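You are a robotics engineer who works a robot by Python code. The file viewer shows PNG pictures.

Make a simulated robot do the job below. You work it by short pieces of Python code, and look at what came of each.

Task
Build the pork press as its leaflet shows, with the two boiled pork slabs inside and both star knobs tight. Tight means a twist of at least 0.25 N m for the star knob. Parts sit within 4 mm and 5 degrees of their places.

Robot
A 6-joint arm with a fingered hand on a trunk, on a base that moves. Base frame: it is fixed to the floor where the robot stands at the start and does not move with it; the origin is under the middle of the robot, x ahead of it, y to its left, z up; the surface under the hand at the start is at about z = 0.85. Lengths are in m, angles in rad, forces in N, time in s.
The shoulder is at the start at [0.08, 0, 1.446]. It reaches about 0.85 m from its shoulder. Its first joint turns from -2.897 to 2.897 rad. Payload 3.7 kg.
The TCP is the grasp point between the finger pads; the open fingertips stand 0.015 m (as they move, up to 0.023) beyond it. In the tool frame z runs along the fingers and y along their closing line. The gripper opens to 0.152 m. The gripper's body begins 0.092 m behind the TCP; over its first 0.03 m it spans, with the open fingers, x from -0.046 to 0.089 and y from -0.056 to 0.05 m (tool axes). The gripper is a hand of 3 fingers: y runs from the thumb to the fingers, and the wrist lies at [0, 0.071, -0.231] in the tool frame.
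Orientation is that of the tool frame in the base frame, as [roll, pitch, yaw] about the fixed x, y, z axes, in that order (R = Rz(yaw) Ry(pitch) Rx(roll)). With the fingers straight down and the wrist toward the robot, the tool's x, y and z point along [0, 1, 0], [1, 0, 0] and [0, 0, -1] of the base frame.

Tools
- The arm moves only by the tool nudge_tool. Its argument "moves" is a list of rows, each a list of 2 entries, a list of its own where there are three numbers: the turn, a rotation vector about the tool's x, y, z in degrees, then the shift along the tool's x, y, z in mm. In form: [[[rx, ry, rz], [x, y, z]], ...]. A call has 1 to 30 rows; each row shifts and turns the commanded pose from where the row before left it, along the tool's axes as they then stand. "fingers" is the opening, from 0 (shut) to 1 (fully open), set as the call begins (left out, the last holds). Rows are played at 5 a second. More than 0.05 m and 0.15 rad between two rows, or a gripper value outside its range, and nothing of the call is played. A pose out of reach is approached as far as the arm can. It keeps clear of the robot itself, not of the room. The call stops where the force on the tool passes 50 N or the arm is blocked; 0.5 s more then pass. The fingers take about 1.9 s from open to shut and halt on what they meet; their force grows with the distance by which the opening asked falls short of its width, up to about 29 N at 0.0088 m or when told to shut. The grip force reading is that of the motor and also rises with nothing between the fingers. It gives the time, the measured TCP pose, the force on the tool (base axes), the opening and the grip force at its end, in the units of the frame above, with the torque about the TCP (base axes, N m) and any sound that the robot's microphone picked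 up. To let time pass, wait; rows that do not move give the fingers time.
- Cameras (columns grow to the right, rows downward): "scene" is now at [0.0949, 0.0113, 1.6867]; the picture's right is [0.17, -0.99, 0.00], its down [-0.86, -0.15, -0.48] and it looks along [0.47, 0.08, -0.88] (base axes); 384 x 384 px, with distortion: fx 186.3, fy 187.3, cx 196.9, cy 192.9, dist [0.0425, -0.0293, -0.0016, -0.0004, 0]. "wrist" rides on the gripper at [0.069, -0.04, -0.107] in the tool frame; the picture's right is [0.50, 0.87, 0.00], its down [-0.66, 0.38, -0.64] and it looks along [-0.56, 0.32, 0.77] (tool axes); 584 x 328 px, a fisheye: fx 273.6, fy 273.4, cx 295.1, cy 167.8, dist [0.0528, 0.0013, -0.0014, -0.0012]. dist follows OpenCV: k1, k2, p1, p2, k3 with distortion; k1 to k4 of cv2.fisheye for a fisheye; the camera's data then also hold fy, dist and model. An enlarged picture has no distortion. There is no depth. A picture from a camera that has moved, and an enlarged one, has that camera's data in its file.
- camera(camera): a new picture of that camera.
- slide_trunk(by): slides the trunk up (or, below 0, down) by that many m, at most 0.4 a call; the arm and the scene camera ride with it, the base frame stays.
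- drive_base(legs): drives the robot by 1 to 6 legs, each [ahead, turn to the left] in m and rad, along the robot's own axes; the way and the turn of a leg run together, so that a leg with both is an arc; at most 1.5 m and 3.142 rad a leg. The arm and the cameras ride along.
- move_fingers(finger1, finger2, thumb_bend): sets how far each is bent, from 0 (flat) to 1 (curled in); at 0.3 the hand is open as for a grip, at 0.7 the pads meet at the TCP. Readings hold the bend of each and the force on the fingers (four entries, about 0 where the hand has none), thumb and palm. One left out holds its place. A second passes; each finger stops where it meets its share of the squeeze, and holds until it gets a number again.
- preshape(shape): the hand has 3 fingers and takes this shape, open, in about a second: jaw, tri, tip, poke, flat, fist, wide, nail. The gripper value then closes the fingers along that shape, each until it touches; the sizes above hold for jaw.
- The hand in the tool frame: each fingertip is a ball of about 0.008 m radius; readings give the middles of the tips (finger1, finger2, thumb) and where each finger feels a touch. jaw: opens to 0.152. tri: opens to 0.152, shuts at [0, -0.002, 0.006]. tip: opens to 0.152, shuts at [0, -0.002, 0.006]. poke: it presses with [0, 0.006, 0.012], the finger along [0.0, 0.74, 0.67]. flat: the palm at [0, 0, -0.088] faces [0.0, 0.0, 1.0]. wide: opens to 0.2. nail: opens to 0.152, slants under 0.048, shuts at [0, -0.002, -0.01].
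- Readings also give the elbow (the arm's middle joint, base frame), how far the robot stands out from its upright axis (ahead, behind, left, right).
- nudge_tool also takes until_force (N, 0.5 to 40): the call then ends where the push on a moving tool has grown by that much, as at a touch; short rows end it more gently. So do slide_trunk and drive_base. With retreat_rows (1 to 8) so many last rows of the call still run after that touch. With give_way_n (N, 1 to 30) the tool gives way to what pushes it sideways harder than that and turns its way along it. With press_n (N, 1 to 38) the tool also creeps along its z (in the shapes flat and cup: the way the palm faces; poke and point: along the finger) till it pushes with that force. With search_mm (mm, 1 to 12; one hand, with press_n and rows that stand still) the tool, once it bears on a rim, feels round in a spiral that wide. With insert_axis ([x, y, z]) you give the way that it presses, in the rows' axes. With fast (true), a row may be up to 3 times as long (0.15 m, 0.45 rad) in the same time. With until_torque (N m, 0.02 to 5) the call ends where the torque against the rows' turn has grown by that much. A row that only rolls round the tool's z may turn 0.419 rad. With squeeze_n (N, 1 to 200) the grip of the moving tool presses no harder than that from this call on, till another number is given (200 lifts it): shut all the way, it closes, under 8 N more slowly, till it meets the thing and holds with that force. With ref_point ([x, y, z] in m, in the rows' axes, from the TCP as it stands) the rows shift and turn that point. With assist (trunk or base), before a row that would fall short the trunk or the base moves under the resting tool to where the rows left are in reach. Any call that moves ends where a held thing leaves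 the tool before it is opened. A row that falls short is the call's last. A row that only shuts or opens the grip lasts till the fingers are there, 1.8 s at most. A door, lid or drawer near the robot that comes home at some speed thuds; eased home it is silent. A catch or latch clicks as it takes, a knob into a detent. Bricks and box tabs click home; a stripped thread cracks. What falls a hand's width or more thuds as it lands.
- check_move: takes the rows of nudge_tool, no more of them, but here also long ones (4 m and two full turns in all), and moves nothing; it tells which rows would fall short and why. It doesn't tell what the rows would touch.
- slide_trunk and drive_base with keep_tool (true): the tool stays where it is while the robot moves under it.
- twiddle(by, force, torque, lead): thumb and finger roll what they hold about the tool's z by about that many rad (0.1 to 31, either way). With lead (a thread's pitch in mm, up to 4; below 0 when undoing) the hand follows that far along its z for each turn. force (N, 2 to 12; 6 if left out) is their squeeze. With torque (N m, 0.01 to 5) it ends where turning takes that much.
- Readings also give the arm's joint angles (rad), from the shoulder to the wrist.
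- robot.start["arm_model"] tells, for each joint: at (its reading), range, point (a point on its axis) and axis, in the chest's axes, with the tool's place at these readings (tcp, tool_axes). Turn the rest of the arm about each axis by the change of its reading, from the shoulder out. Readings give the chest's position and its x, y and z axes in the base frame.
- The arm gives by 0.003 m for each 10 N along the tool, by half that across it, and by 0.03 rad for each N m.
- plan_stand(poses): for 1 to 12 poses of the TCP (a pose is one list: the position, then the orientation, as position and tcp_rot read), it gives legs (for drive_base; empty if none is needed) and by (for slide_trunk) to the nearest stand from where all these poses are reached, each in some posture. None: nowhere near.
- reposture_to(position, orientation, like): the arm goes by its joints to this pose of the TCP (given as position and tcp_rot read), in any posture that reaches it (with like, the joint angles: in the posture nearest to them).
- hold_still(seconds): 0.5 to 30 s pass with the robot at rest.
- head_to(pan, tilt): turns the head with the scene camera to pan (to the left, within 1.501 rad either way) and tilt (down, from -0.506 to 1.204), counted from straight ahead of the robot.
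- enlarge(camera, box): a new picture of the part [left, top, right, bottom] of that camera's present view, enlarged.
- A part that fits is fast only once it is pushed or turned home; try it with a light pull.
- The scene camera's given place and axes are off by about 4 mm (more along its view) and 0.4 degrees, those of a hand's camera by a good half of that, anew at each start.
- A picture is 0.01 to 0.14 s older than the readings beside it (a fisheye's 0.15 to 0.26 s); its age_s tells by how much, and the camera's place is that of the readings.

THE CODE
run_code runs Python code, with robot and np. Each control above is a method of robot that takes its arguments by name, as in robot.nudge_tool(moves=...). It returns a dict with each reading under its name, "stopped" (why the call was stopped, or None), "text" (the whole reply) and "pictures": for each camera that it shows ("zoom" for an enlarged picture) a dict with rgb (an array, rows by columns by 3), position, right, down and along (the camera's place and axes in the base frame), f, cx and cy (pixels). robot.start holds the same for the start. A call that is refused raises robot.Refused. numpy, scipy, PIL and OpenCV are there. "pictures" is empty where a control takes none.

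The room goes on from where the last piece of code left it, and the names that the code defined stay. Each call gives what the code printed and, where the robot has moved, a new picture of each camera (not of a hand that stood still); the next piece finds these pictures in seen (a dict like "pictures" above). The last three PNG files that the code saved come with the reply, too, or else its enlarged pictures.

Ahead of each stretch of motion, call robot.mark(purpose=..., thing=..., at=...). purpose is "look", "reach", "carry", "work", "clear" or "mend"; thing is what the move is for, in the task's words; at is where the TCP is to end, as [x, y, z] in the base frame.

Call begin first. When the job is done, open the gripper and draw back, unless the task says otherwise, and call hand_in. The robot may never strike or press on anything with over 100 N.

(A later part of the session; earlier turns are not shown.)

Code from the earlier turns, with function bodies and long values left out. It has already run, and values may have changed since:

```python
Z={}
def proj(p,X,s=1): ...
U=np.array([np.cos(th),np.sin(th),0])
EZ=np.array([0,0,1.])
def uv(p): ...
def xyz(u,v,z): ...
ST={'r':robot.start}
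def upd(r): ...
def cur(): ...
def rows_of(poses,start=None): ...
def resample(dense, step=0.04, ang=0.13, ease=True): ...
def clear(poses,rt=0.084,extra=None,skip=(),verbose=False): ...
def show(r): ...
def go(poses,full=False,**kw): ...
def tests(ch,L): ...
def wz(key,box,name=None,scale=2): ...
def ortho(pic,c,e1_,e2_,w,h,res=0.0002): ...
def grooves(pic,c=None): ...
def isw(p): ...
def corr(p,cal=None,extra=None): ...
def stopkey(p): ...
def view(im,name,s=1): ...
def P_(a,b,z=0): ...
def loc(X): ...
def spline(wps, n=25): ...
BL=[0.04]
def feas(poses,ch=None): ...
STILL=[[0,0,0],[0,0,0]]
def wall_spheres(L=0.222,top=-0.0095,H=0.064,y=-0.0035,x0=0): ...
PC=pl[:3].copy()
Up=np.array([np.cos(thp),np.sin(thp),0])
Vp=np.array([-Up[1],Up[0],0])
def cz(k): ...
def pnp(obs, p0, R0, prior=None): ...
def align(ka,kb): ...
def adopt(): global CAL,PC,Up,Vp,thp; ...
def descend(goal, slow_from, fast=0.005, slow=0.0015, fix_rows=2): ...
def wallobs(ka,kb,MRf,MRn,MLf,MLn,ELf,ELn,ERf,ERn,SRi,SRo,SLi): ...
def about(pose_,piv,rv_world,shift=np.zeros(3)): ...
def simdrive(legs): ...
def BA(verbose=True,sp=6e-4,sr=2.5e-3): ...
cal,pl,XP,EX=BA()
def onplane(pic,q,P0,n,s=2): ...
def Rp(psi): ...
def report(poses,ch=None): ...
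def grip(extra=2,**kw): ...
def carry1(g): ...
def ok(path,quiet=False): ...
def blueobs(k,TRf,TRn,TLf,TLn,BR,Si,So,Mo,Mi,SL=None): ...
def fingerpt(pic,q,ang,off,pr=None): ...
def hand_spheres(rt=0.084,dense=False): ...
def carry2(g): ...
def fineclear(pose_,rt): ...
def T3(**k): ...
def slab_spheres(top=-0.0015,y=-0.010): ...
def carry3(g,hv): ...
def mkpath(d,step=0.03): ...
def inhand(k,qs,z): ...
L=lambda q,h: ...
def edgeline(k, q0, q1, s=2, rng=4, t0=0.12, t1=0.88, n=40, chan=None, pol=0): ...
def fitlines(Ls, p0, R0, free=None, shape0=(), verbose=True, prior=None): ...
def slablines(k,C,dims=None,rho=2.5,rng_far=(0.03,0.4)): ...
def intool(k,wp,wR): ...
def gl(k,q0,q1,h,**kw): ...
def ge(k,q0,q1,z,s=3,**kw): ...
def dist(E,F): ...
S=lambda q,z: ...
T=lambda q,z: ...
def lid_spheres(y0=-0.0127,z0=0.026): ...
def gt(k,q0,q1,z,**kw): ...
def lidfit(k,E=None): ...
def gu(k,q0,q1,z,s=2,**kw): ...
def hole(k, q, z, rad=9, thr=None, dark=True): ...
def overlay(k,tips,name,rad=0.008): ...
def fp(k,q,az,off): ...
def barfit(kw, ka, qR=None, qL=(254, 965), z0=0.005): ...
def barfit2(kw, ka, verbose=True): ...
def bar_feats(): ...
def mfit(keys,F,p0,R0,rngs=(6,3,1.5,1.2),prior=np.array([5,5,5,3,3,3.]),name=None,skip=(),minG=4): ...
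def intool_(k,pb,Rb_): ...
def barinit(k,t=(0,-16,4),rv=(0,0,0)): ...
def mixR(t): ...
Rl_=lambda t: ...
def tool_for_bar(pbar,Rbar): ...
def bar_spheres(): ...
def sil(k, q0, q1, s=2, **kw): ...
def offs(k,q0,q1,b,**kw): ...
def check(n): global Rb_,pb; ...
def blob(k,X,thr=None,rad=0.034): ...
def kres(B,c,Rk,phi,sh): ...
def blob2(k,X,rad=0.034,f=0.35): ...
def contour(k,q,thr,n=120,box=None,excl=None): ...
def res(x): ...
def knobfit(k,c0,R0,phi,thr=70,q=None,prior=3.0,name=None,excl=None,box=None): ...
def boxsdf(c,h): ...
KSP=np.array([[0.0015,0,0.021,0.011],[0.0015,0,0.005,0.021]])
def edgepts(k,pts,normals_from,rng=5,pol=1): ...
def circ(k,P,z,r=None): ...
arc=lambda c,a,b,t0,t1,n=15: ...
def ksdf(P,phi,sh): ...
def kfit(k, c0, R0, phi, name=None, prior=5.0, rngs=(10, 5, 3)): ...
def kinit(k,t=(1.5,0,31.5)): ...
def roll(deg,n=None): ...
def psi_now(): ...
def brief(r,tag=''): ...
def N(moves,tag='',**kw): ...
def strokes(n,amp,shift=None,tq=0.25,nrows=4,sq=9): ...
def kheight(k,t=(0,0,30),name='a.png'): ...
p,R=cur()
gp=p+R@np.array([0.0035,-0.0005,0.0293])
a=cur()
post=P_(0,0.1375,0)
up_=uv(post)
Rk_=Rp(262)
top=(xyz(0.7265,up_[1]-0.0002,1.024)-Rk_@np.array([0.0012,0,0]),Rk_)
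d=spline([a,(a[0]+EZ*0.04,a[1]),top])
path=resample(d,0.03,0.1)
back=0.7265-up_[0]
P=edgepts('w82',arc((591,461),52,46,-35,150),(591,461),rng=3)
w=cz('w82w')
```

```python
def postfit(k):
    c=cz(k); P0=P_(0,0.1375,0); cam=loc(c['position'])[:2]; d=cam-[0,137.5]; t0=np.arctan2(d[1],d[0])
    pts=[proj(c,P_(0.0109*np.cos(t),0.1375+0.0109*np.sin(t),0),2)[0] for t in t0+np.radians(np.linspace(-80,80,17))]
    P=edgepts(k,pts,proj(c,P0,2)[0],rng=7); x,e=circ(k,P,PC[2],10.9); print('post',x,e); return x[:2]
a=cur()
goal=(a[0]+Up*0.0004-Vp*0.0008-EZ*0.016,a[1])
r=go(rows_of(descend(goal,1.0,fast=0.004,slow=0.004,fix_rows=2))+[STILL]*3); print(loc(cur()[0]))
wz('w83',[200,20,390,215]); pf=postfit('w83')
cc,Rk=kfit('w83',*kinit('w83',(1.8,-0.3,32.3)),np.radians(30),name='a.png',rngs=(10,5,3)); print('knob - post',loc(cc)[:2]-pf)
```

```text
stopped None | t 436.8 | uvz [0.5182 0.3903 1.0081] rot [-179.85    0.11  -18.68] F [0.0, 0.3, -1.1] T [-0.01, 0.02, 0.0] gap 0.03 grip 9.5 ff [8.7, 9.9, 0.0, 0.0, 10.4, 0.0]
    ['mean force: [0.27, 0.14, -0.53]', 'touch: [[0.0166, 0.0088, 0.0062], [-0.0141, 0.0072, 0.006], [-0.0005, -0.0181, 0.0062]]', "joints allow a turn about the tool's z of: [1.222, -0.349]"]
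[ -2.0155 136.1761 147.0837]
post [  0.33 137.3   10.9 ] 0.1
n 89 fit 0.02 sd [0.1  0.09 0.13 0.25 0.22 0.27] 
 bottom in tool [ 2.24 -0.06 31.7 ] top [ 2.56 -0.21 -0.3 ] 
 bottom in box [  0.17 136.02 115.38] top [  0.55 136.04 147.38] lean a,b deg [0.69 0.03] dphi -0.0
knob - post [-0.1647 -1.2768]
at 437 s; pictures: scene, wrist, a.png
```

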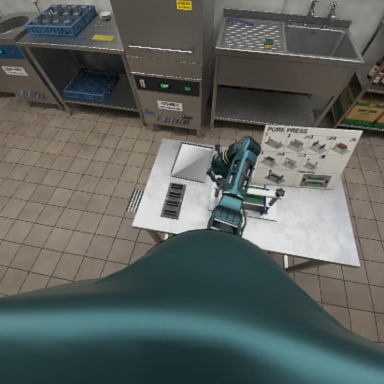

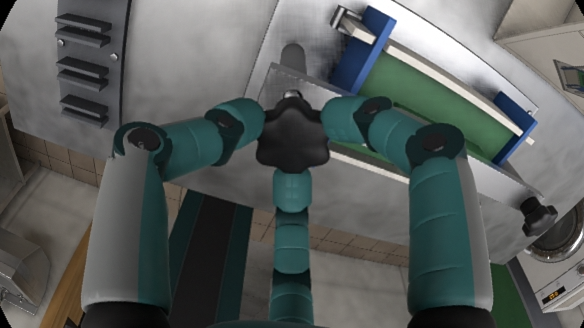

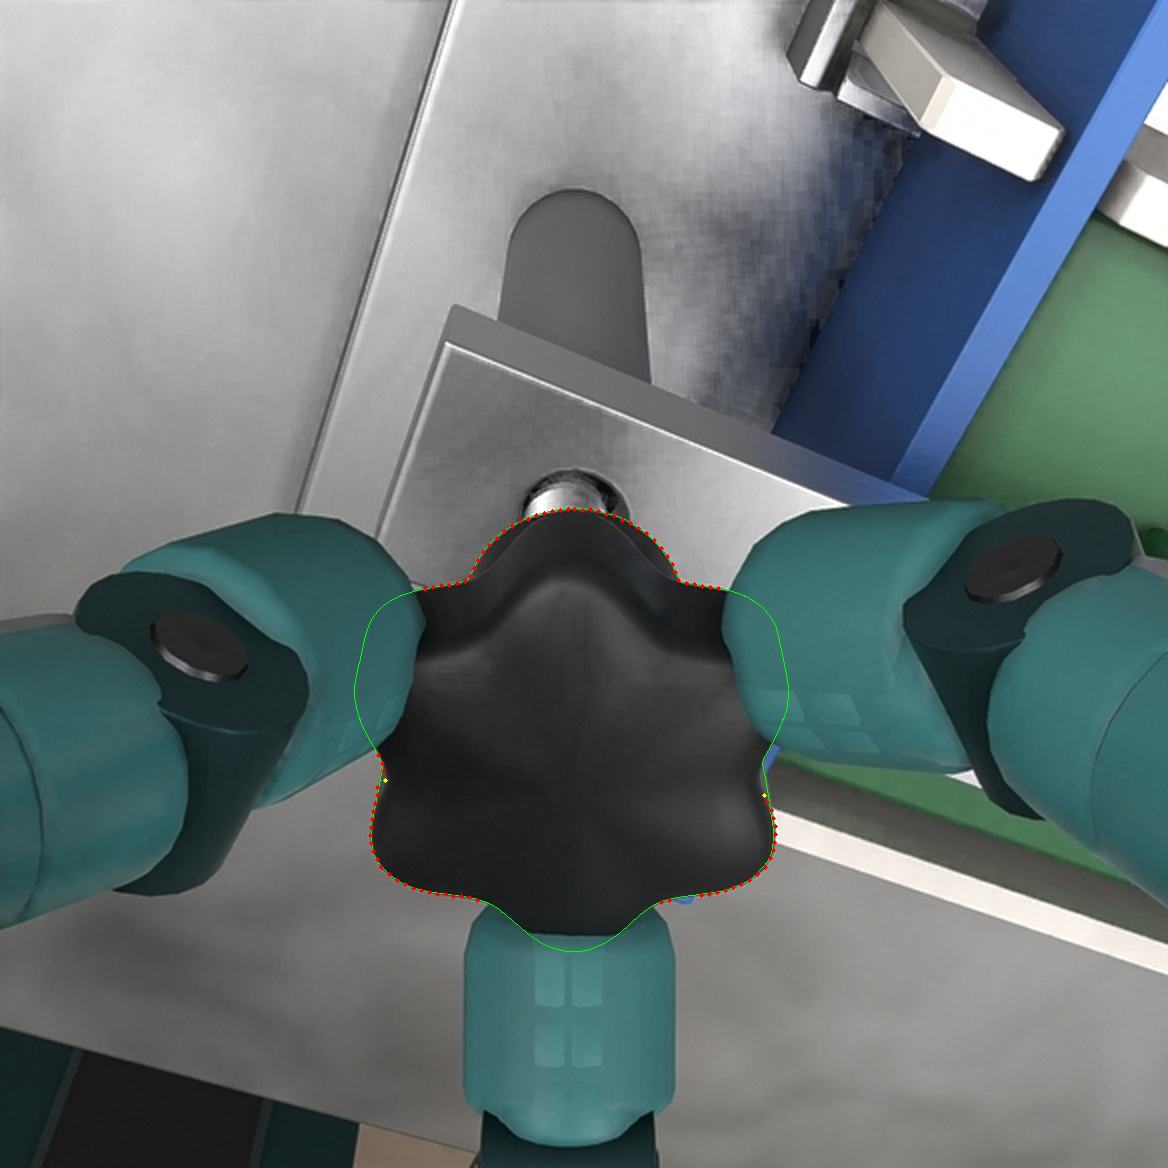

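```python
a=cur()
goal=(a[0]+Up*0.0001+Vp*0.0010-EZ*0.0125,a[1])
r=go(rows_of(descend(goal,1.1,slow=0.001,fix_rows=2)),until_force=3.0)
r=go([STILL]*3); print(loc(cur()[0]))
wz('w84',[200,20,390,215]); pf=postfit('w84')
cc,Rk=kfit('w84',*kinit('w84',(1.8,-0.3,32.3)),np.radians(30),name='a.png',rngs=(10,5,3)); print('knob - post',loc(cc)[:2]-pf)
```

```text
stopped None | t 439.9 | uvz [0.5183 0.3912 0.9978] rot [-179.74    0.11  -18.68] F [-0.4, 0.0, 2.3] T [0.02, 0.0, 0.01] gap 0.0307 grip 9.5 ff [7.9, 10.8, 0.1, 0.1, 10.9, 0.0]
    ['touch: [[0.0155, 0.0095, 0.0063], [-0.0134, 0.0077, 0.006], [0.0001, -0.0186, 0.006]]', "joints allow a turn about the tool's z of: [1.222, -0.524]"]
stopped None | t 441.0 | uvz [0.5184 0.3912 0.9977] rot [-179.74    0.11  -18.68] F [0.1, -0.2, 2.4] T [0.0, 0.01, -0.02] gap 0.0307 grip 14.1 ff [12.0, 13.5, 0.0, 0.0, 13.9, 0.0]
    ['mean force: [0.25, -0.1, 2.3]', 'touch: [[0.0162, 0.0092, 0.0052], [-0.014, 0.0083, 0.0065], [-0.0004, -0.0179, 0.0066]]', "joints allow a turn about the tool's z of: [1.222, -0.524]"]
[ -1.7932 137.1355 136.6837]
post [ -0.23 137.36  10.9 ] 0.08
n 76 fit 0.01 sd [0.16 0.09 0.16 0.25 0.32 0.33] 
 bottom in tool [ 2.06 -0.65 31.6 ] top [ 2.1  -0.95 -0.4 ] 
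 bottom in box [  0.29 137.66 105.09] top [  0.41 137.79 137.09] lean a,b deg [0.22 0.24] dphi -0.0
knob - post [0.5202 0.2976]
at 441 s; pictures: scene, wrist, a.png
```

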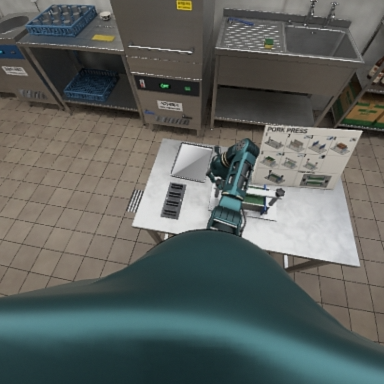

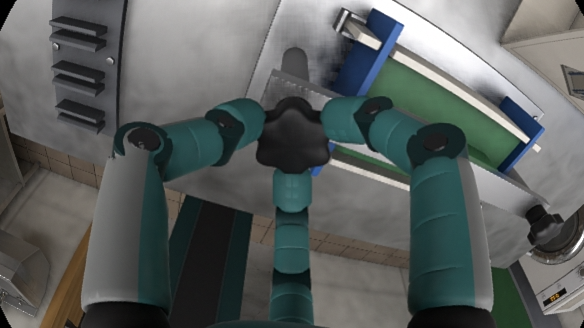

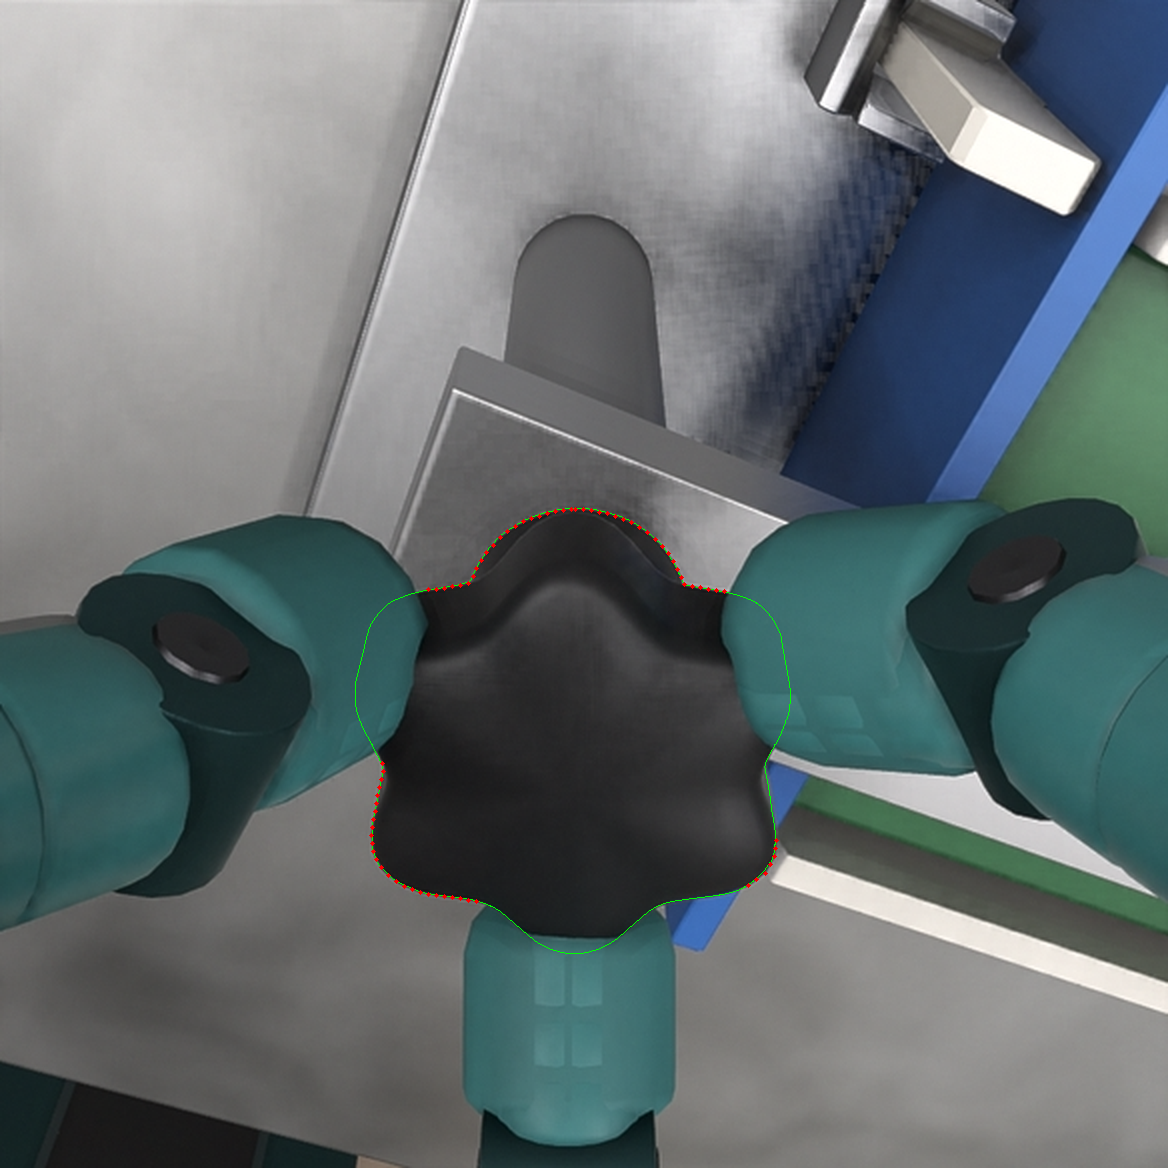

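```python
robot.mark(purpose='work',thing='second star knob',at=[float(x) for x in P_(0,0.1375,0.130)])
print(robot.check_move(moves=roll(71,4)+roll(-94,4))['text'].split('\n')[0])
r=N(roll(71,9),'first',ref_point=[0.0018,-0.0004,0.0],until_torque=0.25)
print(r['ft_torque'])
cc=kheight('w85',t=(1.5,0,32)); pf=postfit('w85'); print('TCP',loc(cur()[0]))
```

```text
every row is in reach
first t 443.3 psi 191.1 loc [ -1.4 138.2 136.1] F [1.1, -2.8, 2.2] Tz 0.07 gap 0.0308 ff [12.9, 14.2, 14.5]  
[-0.02, -0.03, 0.07]
n 94 fit 0.02 sd [0.09 0.07 0.12 0.21 0.22 0.24] 
 bottom in tool [ 1.74 -1.06 30.79] top [ 1.52 -1.35 -1.21] 
 bottom in box [  0.13 137.01 105.29] top [  0.22 136.99 137.29] lean a,b deg [ 0.16 -0.04] dphi 2.3
 lobe angle in box mod 60: 11.4
post [ -0.45 137.23  10.9 ] 1.46
TCP [ -1.3934 138.2311 136.0837]
at 443 s; pictures: scene, wrist, a.png
```

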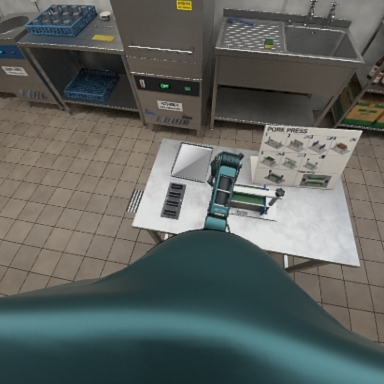

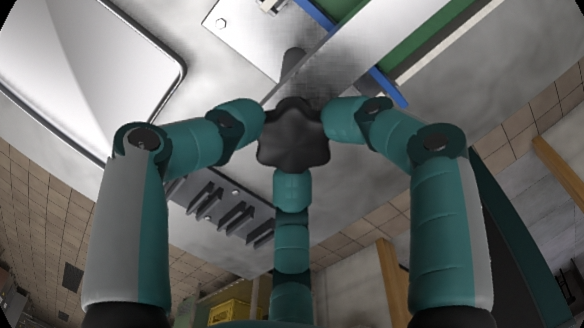

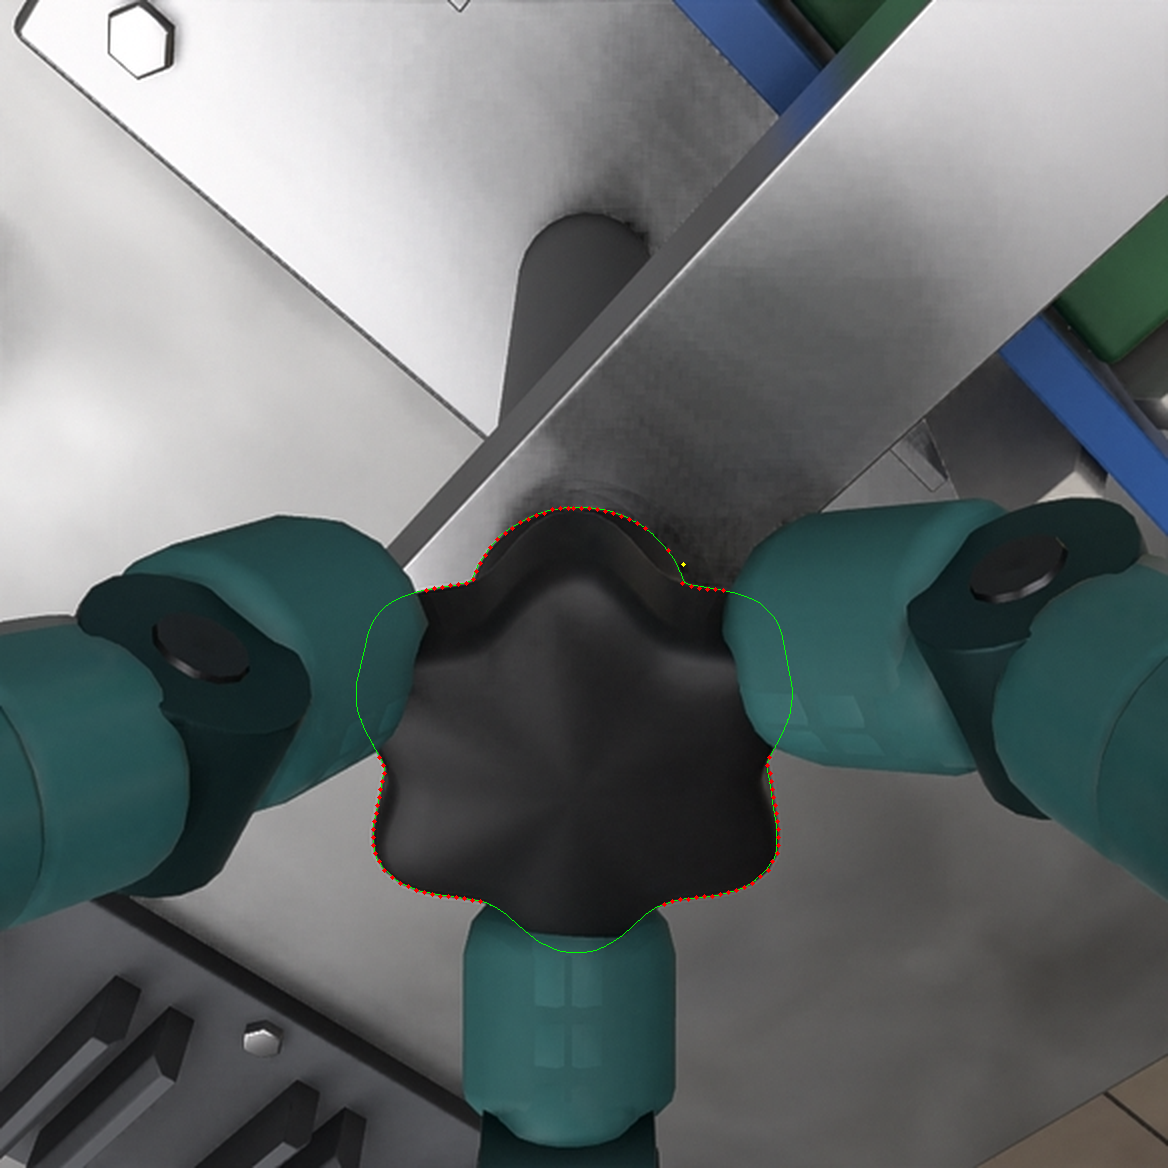

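```python
import inspect
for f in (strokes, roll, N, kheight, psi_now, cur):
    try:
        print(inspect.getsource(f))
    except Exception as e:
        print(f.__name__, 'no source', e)
print(psi_now(), cur())
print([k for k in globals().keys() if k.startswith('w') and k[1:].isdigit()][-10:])
```

```text
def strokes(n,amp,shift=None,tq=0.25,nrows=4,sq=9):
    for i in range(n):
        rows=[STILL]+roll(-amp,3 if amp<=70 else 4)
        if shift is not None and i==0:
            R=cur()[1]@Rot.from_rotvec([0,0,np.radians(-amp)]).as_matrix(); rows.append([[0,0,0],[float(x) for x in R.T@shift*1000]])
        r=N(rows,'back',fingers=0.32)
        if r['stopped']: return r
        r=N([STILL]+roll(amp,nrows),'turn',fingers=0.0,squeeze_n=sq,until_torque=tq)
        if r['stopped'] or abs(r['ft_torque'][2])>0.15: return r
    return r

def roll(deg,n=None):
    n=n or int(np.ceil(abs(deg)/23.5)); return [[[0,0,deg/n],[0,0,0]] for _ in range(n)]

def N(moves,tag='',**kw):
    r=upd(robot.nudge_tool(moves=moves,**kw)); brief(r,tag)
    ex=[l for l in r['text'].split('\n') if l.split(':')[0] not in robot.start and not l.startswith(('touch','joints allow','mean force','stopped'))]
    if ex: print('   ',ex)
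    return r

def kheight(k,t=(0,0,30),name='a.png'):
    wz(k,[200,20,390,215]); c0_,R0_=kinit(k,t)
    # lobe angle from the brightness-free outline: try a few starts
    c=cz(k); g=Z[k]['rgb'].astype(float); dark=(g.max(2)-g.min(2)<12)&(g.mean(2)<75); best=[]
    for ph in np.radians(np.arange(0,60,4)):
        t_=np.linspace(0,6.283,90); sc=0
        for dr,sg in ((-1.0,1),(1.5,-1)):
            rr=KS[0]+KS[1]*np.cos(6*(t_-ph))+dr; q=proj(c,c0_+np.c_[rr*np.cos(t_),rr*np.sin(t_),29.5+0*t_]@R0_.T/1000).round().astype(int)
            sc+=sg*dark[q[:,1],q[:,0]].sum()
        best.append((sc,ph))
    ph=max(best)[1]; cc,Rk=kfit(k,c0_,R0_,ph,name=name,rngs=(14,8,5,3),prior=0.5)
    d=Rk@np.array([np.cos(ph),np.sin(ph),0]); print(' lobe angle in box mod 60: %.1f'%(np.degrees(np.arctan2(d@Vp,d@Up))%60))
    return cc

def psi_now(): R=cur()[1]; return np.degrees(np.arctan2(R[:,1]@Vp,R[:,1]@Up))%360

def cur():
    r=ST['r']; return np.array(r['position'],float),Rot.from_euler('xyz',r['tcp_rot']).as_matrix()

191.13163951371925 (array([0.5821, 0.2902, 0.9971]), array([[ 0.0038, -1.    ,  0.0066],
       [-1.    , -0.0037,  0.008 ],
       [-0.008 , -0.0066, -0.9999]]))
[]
at 443 s; pictures: none, as the robot has not moved
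```

```python
robot.mark(purpose='work',thing='second star knob',at=[float(x) for x in P_(0,0.1375,0.130)])
r=strokes(4,94,shift=Up*0.0013-Vp*0.001-EZ*0.001,tq=0.2,nrows=5)
print(psi_now(), loc(cur()[0]))
```

```text
back t 446.0 psi 285.2 loc [ -0.5 138.3 135.5] F [-0.9, 0.6, 0.4] Tz 0.0 gap 0.0484 ff [0.0, 0.0, 0.0]  
turn t 448.1 psi 190.9 loc [  2.  135.7 134.5] F [3.4, -2.5, -0.6] Tz 0.05 gap 0.0334 ff [8.3, 7.9, 8.8]  
back t 450.4 psi 285.6 loc [ -1.3 138.7 133.8] F [0.4, -0.5, -0.4] Tz -0.01 gap 0.0483 ff [0.0, 0.1, 0.1]  
turn t 452.9 psi 190.9 loc [  0.4 138.4 133.9] F [-0.2, -1.8, 0.8] Tz 0.06 gap 0.0316 ff [8.1, 7.2, 7.2]  
back t 455.4 psi 285.3 loc [ -0.4 138.6 134.1] F [0.0, -0.1, 0.1] Tz 0.01 gap 0.0479 ff [0.0, 0.0, 0.1]  
turn t 457.8 psi 191.2 loc [  1.4 137.  133.2] F [0.2, -2.1, -0.1] Tz 0.05 gap 0.0354 ff [9.1, 7.9, 5.8]  
back t 460.1 psi 285.6 loc [  0.6 139.3 132.6] F [-0.4, 0.2, -0.5] Tz 0.0 gap 0.0497 ff [0.1, 0.0, 0.0]  
turn t 462.6 psi 191.0 loc [  1.1 137.9 133.1] F [0.3, -1.8, 0.1] Tz 0.05 gap 0.0312 ff [7.6, 7.4, 7.6]  
190.9623283918807 [  1.1146 137.9001 133.0837]
at 463 s; pictures: scene, wrist
```

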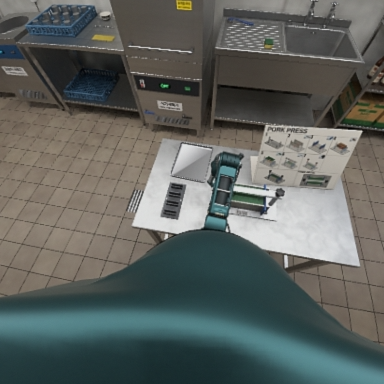

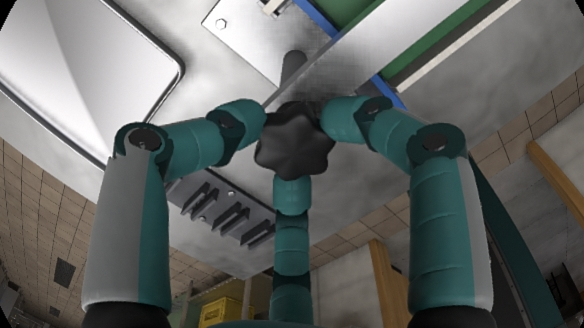

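```python
print([k for k in Z.keys()][-6:])
cc=kheight('w201',t=(0,0,30)); print(loc(cc))
```

```text
['w81', 'w82', 'w82w', 'w83', 'w84', 'w85']
n 91 fit 0.03 sd [0.12 0.08 0.13 0.22 0.27 0.23] 
 bottom in tool [-0.55  1.33 30.41] top [-0.78  1.15 -1.59] 
 bottom in box [ -0.24 138.29 102.67] top [ -0.17 138.44 134.67] lean a,b deg [0.13 0.27] dphi -4.2
 lobe angle in box mod 60: 0.7
[ -0.2362 138.2906 102.6704]
at 463 s; pictures: a.png
```

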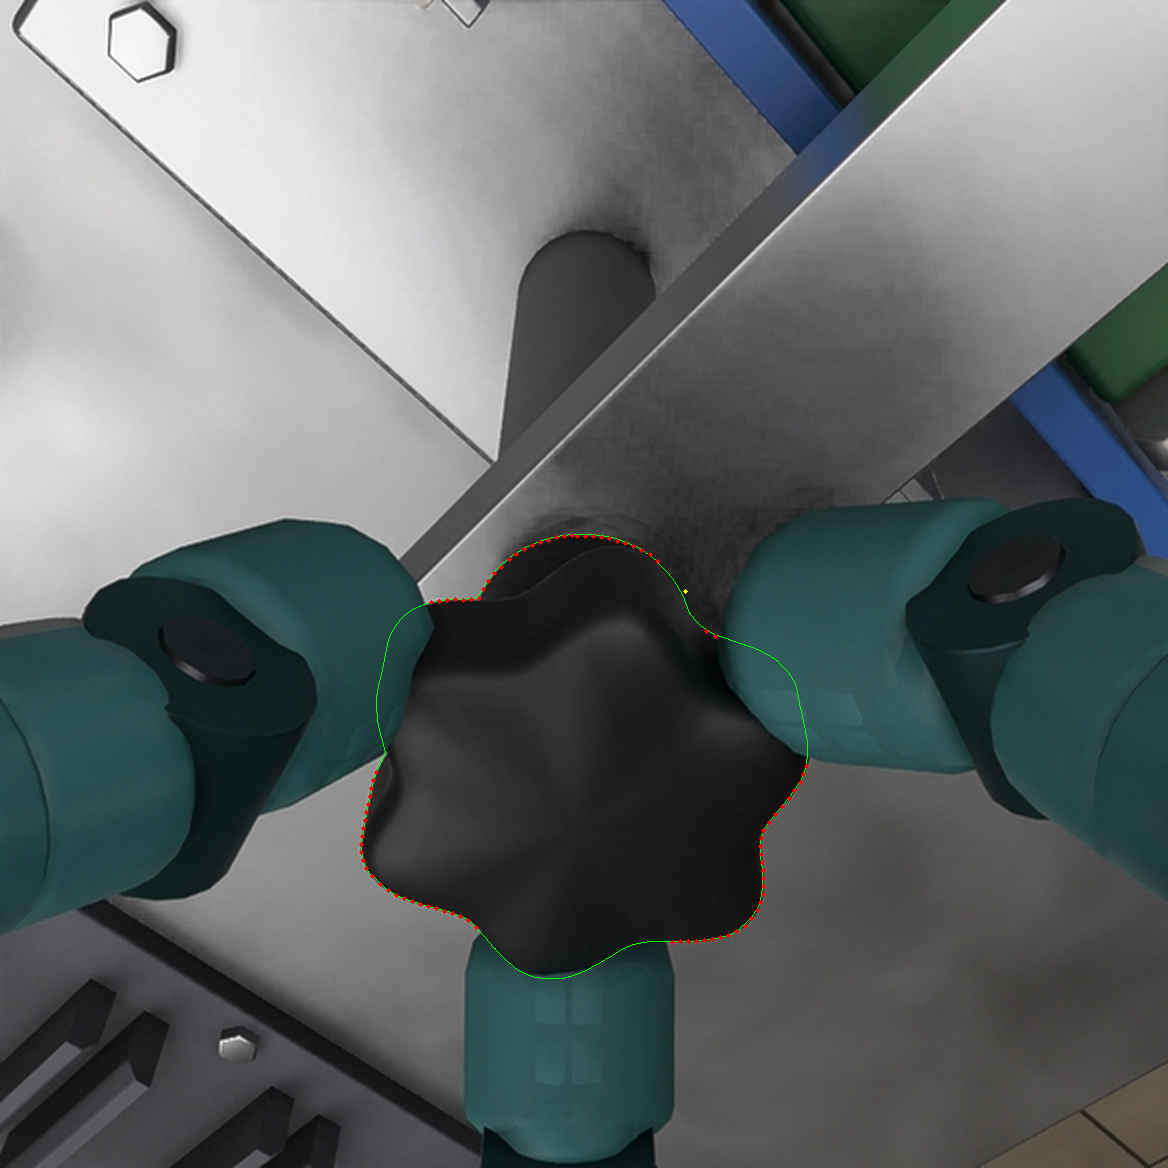

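```python
r=strokes(7,94,shift=-Up*0.0007-EZ*0.0005,tq=0.2,nrows=5)
print(psi_now(), loc(cur()[0]))
```

```text
back t 465.3 psi 285.2 loc [ -1.6 138.  134.7] F [0.5, -1.1, 0.2] Tz 0.0 gap 0.0477 ff [0.0, 0.1, 0.1]  
turn t 467.7 psi 191.1 loc [ -0.9 136.6 132.4] F [-1.5, -1.8, 0.4] Tz 0.04 gap 0.0332 ff [9.0, 8.1, 6.5]  
back t 470.0 psi 285.2 loc [ -0.7 138.7 132.3] F [0.1, -0.7, 0.2] Tz -0.02 gap 0.0476 ff [0.0, 0.2, 0.0]  
turn t 472.5 psi 191.0 loc [ -0.3 136.9 132.9] F [-0.5, -3.6, -0.3] Tz 0.02 gap 0.0338 ff [7.8, 6.6, 6.6]  
back t 474.8 psi 285.4 loc [  0.2 137.9 133.5] F [0.4, 0.0, -0.1] Tz -0.02 gap 0.0482 ff [0.1, 0.1, 0.0]  
turn t 477.3 psi 191.0 loc [  1.4 137.3 131.7] F [1.8, -2.9, 0.2] Tz 0.0 gap 0.0324 ff [9.3, 7.2, 6.7]  
back t 479.6 psi 285.3 loc [  0.8 138.4 133.1] F [-0.3, -0.9, -0.1] Tz -0.01 gap 0.0491 ff [0.0, 0.0, 0.0]  
turn t 482.1 psi 190.9 loc [  0.9 137.9 132.8] F [-0.6, -1.0, -0.1] Tz 0.04 gap 0.0364 ff [6.3, 5.6, 5.8]  
back t 484.4 psi 285.6 loc [ -0.2 138.6 133.4] F [0.0, -0.2, -0.5] Tz -0.01 gap 0.0507 ff [0.1, 0.0, 0.0]  
turn t 487.1 psi 190.9 loc [ -0.6 137.8 133.4] F [0.1, -2.9, -0.2] Tz 0.09 gap 0.0323 ff [8.4, 7.7, 6.1]  
back t 490.1 psi 285.0 loc [ -0.7 139.1 132.7] F [1.2, -0.2, 0.2] Tz -0.01 gap 0.0485 ff [0.0, 0.0, 0.1]  
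turn t 492.4 psi 190.9 loc [  0.1 137.7 132.3] F [0.4, -3.1, 0.1] Tz 0.03 gap 0.0358 ff [7.2, 5.9, 6.1]  
back t 494.7 psi 285.6 loc [ -0.3 138.8 133.8] F [-0.2, -0.6, 0.5] Tz 0.02 gap 0.0495 ff [0.0, 0.0, 0.0]  
turn t 497.4 psi 191.1 loc [ -0.5 137.8 132.4] F [-0.8, -1.8, 0.1] Tz 0.06 gap 0.0336 ff [9.1, 7.6, 5.9]  
191.07746746506953 [ -0.4943 137.7934 132.3837]
at 497 s; pictures: scene, wrist
```

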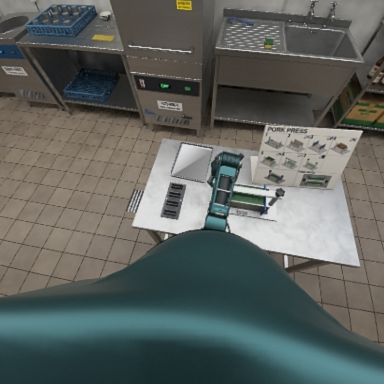

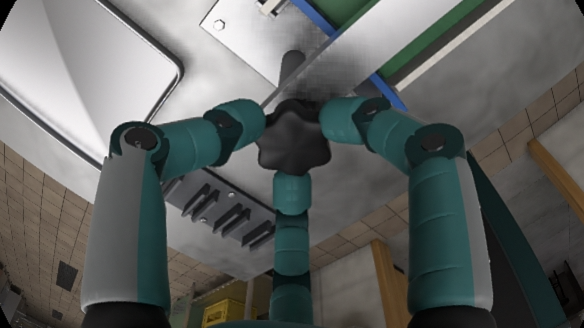

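```python
cc=kheight('w202',t=(0,0,32)); print(loc(cc))
```

```text
n 96 fit 0.03 sd [0.07 0.07 0.12 0.2  0.2  0.24] 
 bottom in tool [ 2.08 -1.09 32.64] top [ 2.04 -1.25  0.64] 
 bottom in box [  0.94 136.05  99.73] top [  1.13 136.03 131.73] lean a,b deg [ 0.34 -0.03] dphi -24.4
 lobe angle in box mod 60: 16.7
[  0.9365 136.0528  99.7329]
at 497 s; pictures: a.png
```

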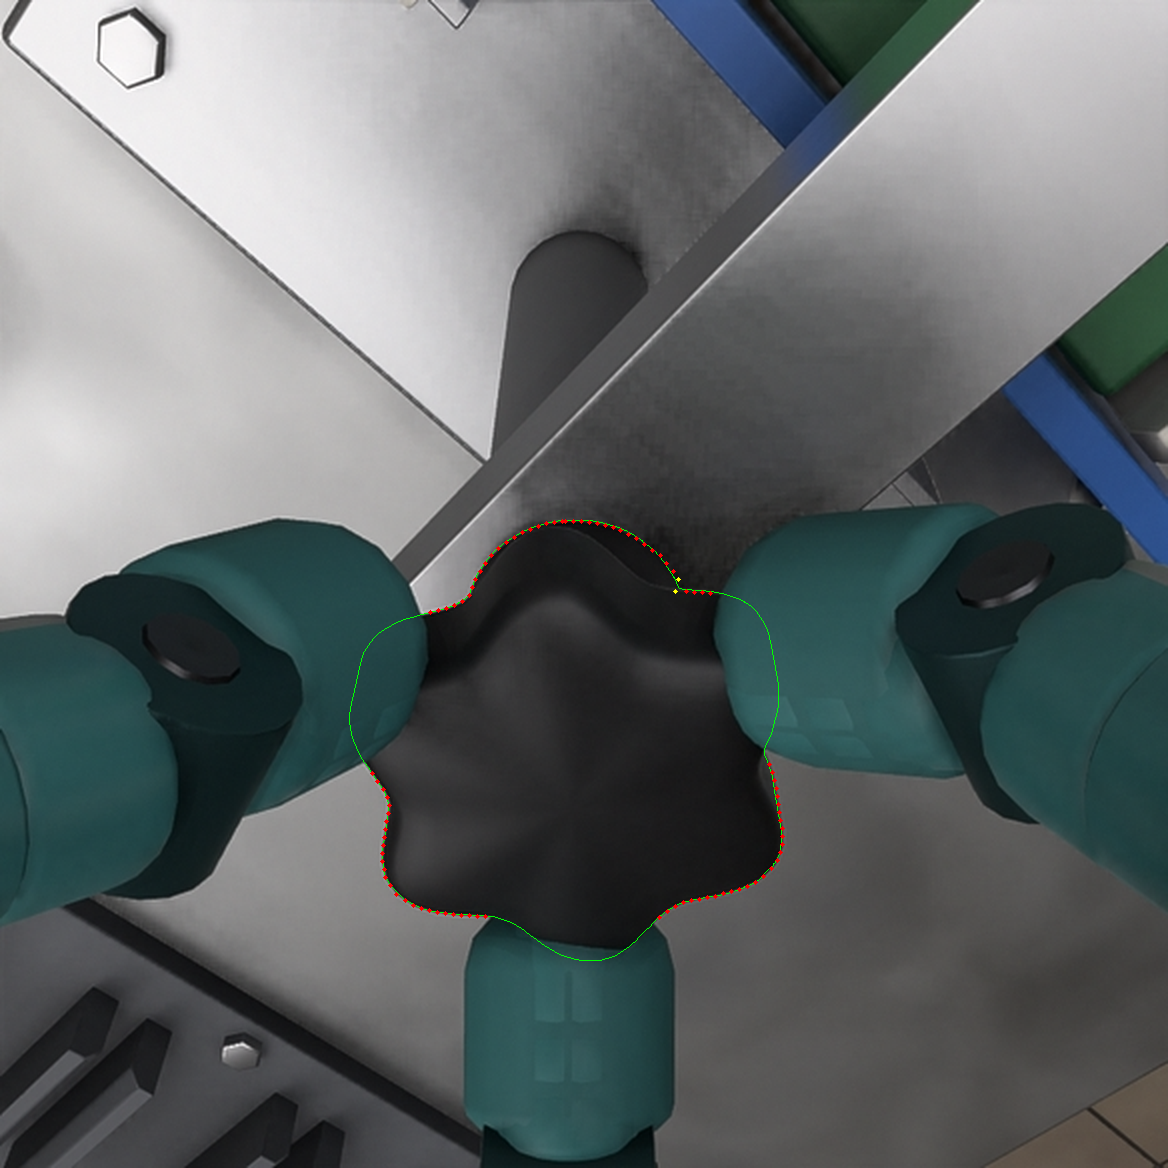

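```python
r=strokes(7,94,shift=Up*0.0005-Vp*0.0008-EZ*0.0022,tq=0.2,nrows=5)
print(psi_now(), loc(cur()[0]), r['stopped'], r['ft_torque'])
```

```text
back t 499.9 psi 285.4 loc [  0.8 138.4 129.9] F [0.4, -0.7, -0.2] Tz -0.02 gap 0.0478 ff [0.1, 0.0, 0.0]  
turn t 502.1 psi 191.4 loc [ -0.4 135.3 129.7] F [1.0, -2.3, -0.2] Tz 0.06 gap 0.0351 ff [7.9, 6.2, 6.4]  
back t 504.7 psi 285.4 loc [ -0.7 138.2 131.5] F [-0.2, -0.9, 0.9] Tz 0.01 gap 0.0476 ff [0.0, 0.1, 0.1]  
turn t 507.2 psi 191.1 loc [  1.2 136.5 131.7] F [-1.0, 1.7, -0.1] Tz 0.03 gap 0.0309 ff [8.1, 8.3, 7.5]  
back t 509.5 psi 285.3 loc [  1.  138.8 130.1] F [0.2, 0.3, 0.0] Tz -0.02 gap 0.0481 ff [0.0, 0.0, 0.0]  
turn t 511.6 psi 191.1 loc [  0.1 135.6 130.9] F [-1.6, -2.5, 0.1] Tz 0.06 gap 0.0347 ff [7.3, 8.7, 7.4]  
back t 514.0 psi 285.4 loc [  0.  137.2 131.7] F [0.0, -0.6, 0.4] Tz -0.01 gap 0.0482 ff [0.0, 0.1, 0.0]  
turn t 516.4 psi 191.3 loc [  0.8 136.3 131.9] F [-1.3, -1.2, -0.1] Tz 0.07 gap 0.0302 ff [7.8, 8.9, 8.8]  
back t 518.7 psi 285.4 loc [  0.8 136.5 129.9] F [0.4, -0.6, -0.4] Tz -0.01 gap 0.0473 ff [0.0, 0.0, 0.0]  
turn t 521.1 psi 198.8 loc [  0.9 136.4 129.6] F [0.3, 0.7, -0.2] Tz -0.05 gap 0.0335 ff [6.9, 7.1, 7.2] stopped in row 6: the torque grew by the amount asked; the commanded pose is now the measured one 
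198.75603988091203 [  0.8888 136.4307 129.5837] stopped in row 6: the torque grew by the amount asked; the commanded pose is now the measured one [0.04, 0.01, -0.05]
at 521 s; pictures: scene, wrist
```

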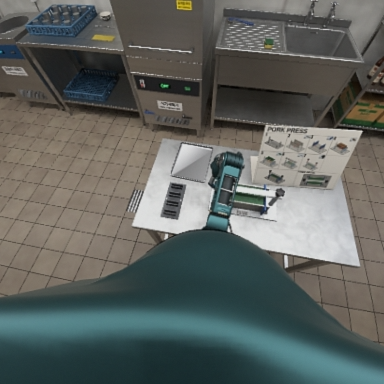

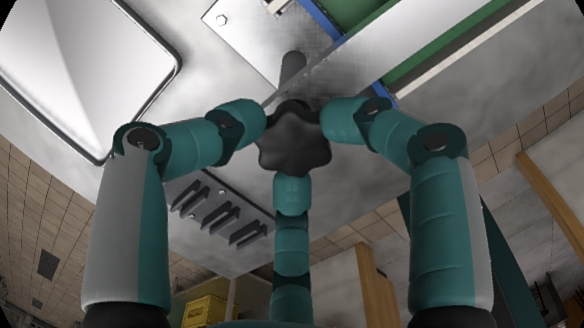

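```python
cc=kheight('w203',t=(0,0,31)); print(loc(cc))
print(ST['r']['text'])
for d in (10,20,30,40):
    try:
        print(d, robot.check_move(moves=roll(d))['text'][:200])
    except Exception as e: print(d,e)
```

```text
n 98 fit 0.03 sd [0.09 0.08 0.13 0.21 0.21 0.22] 
 bottom in tool [-0.94 -0.04 32.16] top [-0.97 -0.14  0.16] 
 bottom in box [  0.47 137.52  97.43] top [  0.7  137.39 129.43] lean a,b deg [ 0.42 -0.22] dphi 0.4
 lobe angle in box mod 60: 25.2
[  0.472  137.5174  97.4331]
clock: 521.1
position: [0.584, 0.288, 0.9906]
tcp_rot: [3.139, 0.007, -1.434]
ft_force: [0.3, 0.7, -0.2]
ft_torque: [0.04, 0.01, -0.05]
finger_gap: 0.0335
grasp_force: 9.1
shape: tip
bend: [0.62, 0.62, 0.62]
finger forces: [6.9, 7.1, 0.1, 0.0, 7.2, 0.0]
fingertips: [[0.0212, 0.0126, 0.005], [-0.0212, 0.0127, 0.0055], [-0.0004, -0.0227, 0.0057]]
touch: [[0.0145, 0.0095, 0.0046], [-0.0161, 0.0086, 0.0053], [0.0015, -0.0172, 0.0064]]
joint angles: [0.091, 0.367, 0.0, 1.55, 0.274, -1.276, 2.744]
elbow: [0.2679, 0.3467, 1.167]
joints allow a turn about the tool's z of: [0.175, -1.745]
trunk travel left (down, up): [-0.833, 0.007]
robot x, y, heading: [0.0362, 0.4048, -0.177]
stands out: [0.643, 0.268, 0.304, 0.304]
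chest position: [0.0375, 0.4038, 1.4722]
chest axes: [[0.9835, -0.1808, -0.0001], [0.1808, 0.9835, 0.0001], [0.0001, -0.0001, 1.0]]
head pan, tilt: [0.173, 1.068]
stopped in row 6: the torque grew by the amount asked; the commanded pose is now the measured one
10 every row is in reach
fingertips at the last pose, as now bent (base frame): [[0.571, 0.268, 0.987], [0.572, 0.31, 0.986], [0.606, 0.288, 0.986]]
20 would fall short: row 1 (row 1: joint 6 at its end (1 is at the shoulder); short by 0.001 m and 0.105 rad; no clear posture reaches the last pose from here; it does with the tool turned by [-0.436, -0
30 would fall short: row 2 (row 2: joint 6 at its end (1 is at the shoulder); short by 0.002 m and 0.297 rad; another posture of the arm reaches the last pose; with assist the robot looks for a place fro
40 would fall short: row 1, 2 (row 1: joint 6 at its end (1 is at the shoulder); short by 0.001 m and 0.105 rad; another posture of the arm reaches the last pose; with assist the robot looks for a place
at 521 s; pictures: scene, wrist, a.png
```

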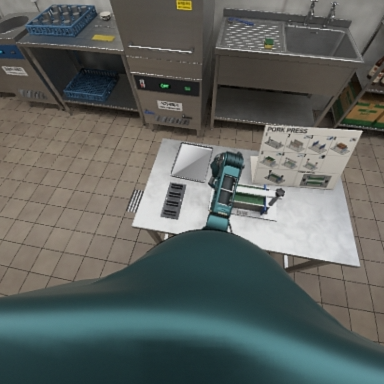

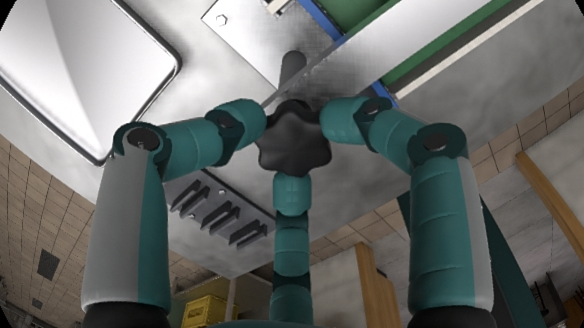

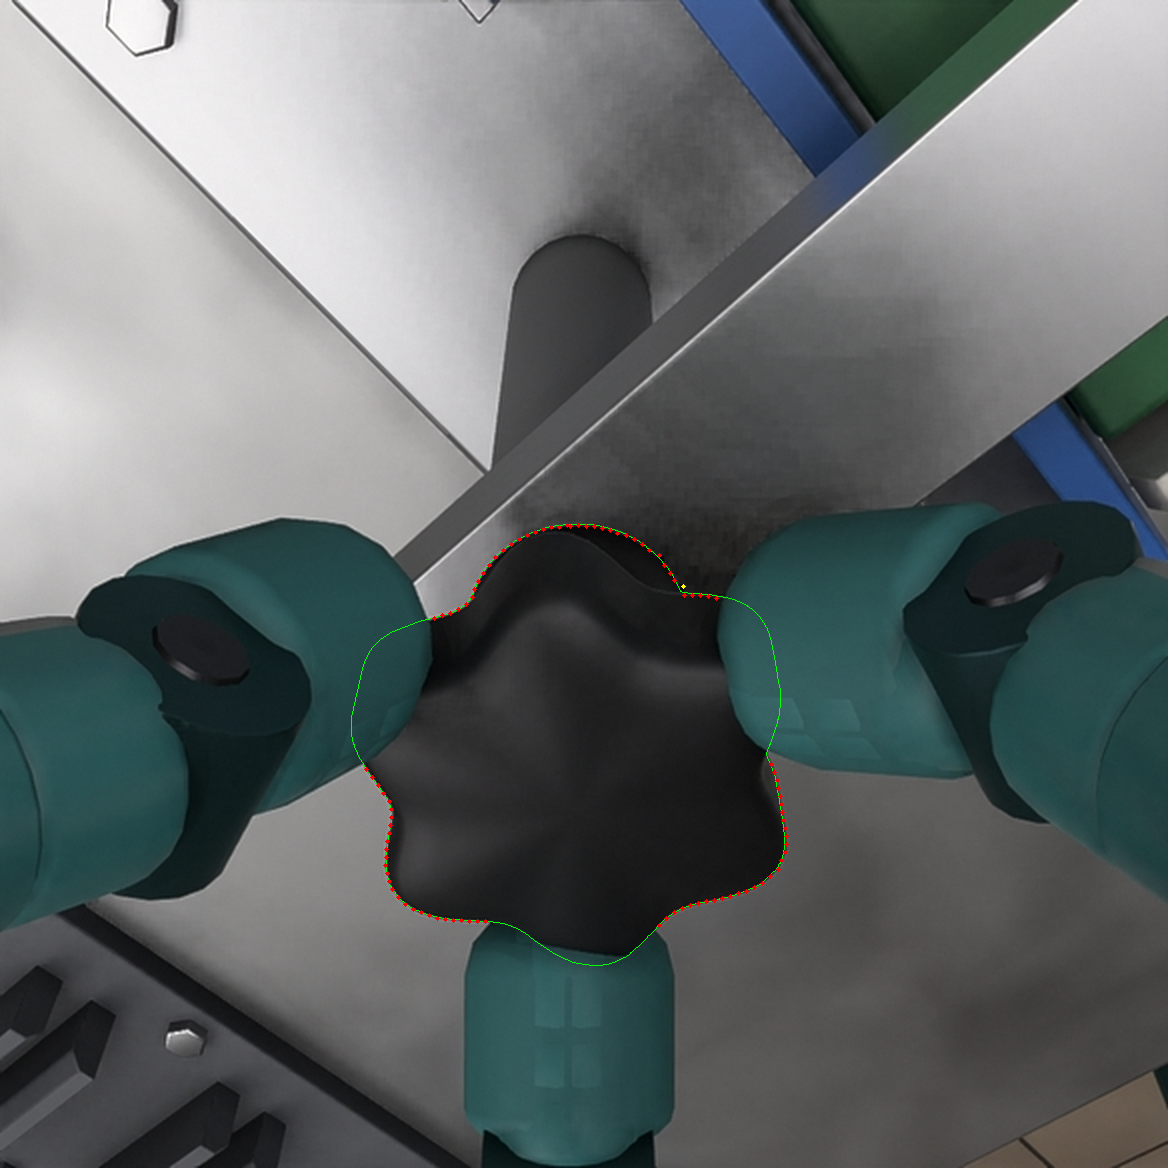

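```python
r=N([STILL]+roll(-37,2),'back',fingers=0.32)
r=N([STILL]*3,'grip',fingers=0.0,squeeze_n=22)
print(psi_now(), r['ft_torque'])
for i in range(12):
    if psi_now()<193: break
    r=N(roll(2.0,1)+[STILL]*2,'tighten')
    print('   ',r['ft_torque'])
    if r['stopped'] or r['ft_torque'][2]>=0.40: break
```

```text
back t 523.1 psi 235.8 loc [  1.5 137.3 131.2] F [-0.7, 0.5, 0.3] Tz -0.03 gap 0.0482 ff [0.1, 0.0, 0.1]  
grip t 524.6 psi 235.6 loc [  2.4 136.4 130.3] F [1.4, -2.4, -0.5] Tz 0.09 gap 0.0363 ff [16.4, 19.0, 16.6]  
235.5948705751217 [0.01, 0.0, 0.09]
tighten t 525.3 psi 234.1 loc [  2.5 136.3 130.2] F [2.6, -3.0, -0.4] Tz 0.23 gap 0.0368 ff [19.3, 21.3, 16.4]  
    [0.0, 0.02, 0.23]
tighten t 526.1 psi 232.4 loc [  2.5 136.1 130.2] F [1.6, -2.5, 0.4] Tz 0.32 gap 0.0368 ff [20.6, 21.3, 15.1]  
    [-0.02, 0.04, 0.32]
tighten t 527.2 psi 230.6 loc [  2.4 135.9 130.1] F [2.3, -2.3, 0.1] Tz 0.34 gap 0.0368 ff [19.6, 21.7, 15.0]  
    [-0.03, 0.04, 0.34]
tighten t 528.3 psi 228.4 loc [  2.4 135.9 130.1] F [1.8, -4.5, -0.1] Tz 0.44 gap 0.0369 ff [19.0, 20.4, 14.6]  
    [0.02, 0.04, 0.44]
at 528 s; pictures: scene, wrist
```

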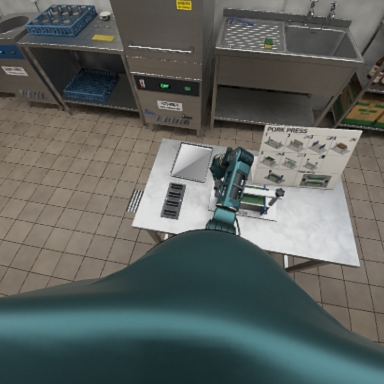

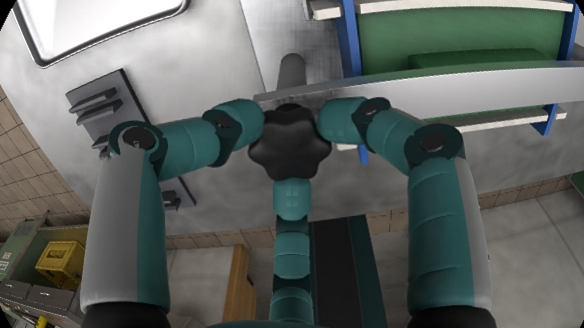

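```python
cc=kheight('w204',t=(0,0,32)); print(loc(cc))
print(ST['r']['text'])
```

```text
n 52 fit 0.1 sd [0.29 0.25 0.34 0.61 0.54 0.34] 
 bottom in tool [ 6.37  1.6  24.61] top [ 2.29 -4.51 -6.53] 
 bottom in box [  6.06 130.64 105.43] top [  7.13 137.72 136.62] lean a,b deg [ 1.92 12.67] dphi 11.3
 lobe angle in box mod 60: 25.0
[  6.0618 130.6448 105.4308]
clock: 528.3
position: [0.5854, 0.2872, 0.9911]
tcp_rot: [-3.138, 0.006, -0.917]
ft_force: [1.8, -4.5, -0.1]
mean force: [1.34, -3.78, 0.17]
ft_torque: [0.02, 0.04, 0.44]
finger_gap: 0.0369
grasp_force: 22.0
shape: tip
bend: [0.63, 0.6, 0.61]
finger forces: [19.0, 20.4, 0.1, 0.0, 14.6, 0.1]
fingertips: [[0.0204, 0.0117, 0.0052], [-0.0237, 0.0143, 0.0046], [0.0, -0.0241, 0.0053]]
touch: [[0.016, 0.0096, 0.0049], [-0.0202, 0.012, 0.0047], [-0.0022, -0.0191, 0.005]]
joint angles: [0.157, 0.44, 0.0, 1.429, 0.576, -1.463, 2.206]
elbow: [0.2841, 0.3305, 1.1823]
joints allow a turn about the tool's z of: [0.698, -1.222]
trunk travel left (down, up): [-0.833, 0.007]
robot x, y, heading: [0.0362, 0.4048, -0.177]
stands out: [0.668, 0.268, 0.304, 0.304]
chest position: [0.0386, 0.402, 1.4722]
chest axes: [[0.9835, -0.1809, -0.0005], [0.1809, 0.9835, 0.0008], [0.0004, -0.0009, 1.0]]
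head pan, tilt: [0.173, 1.068]
at 528 s; pictures: a.png
```

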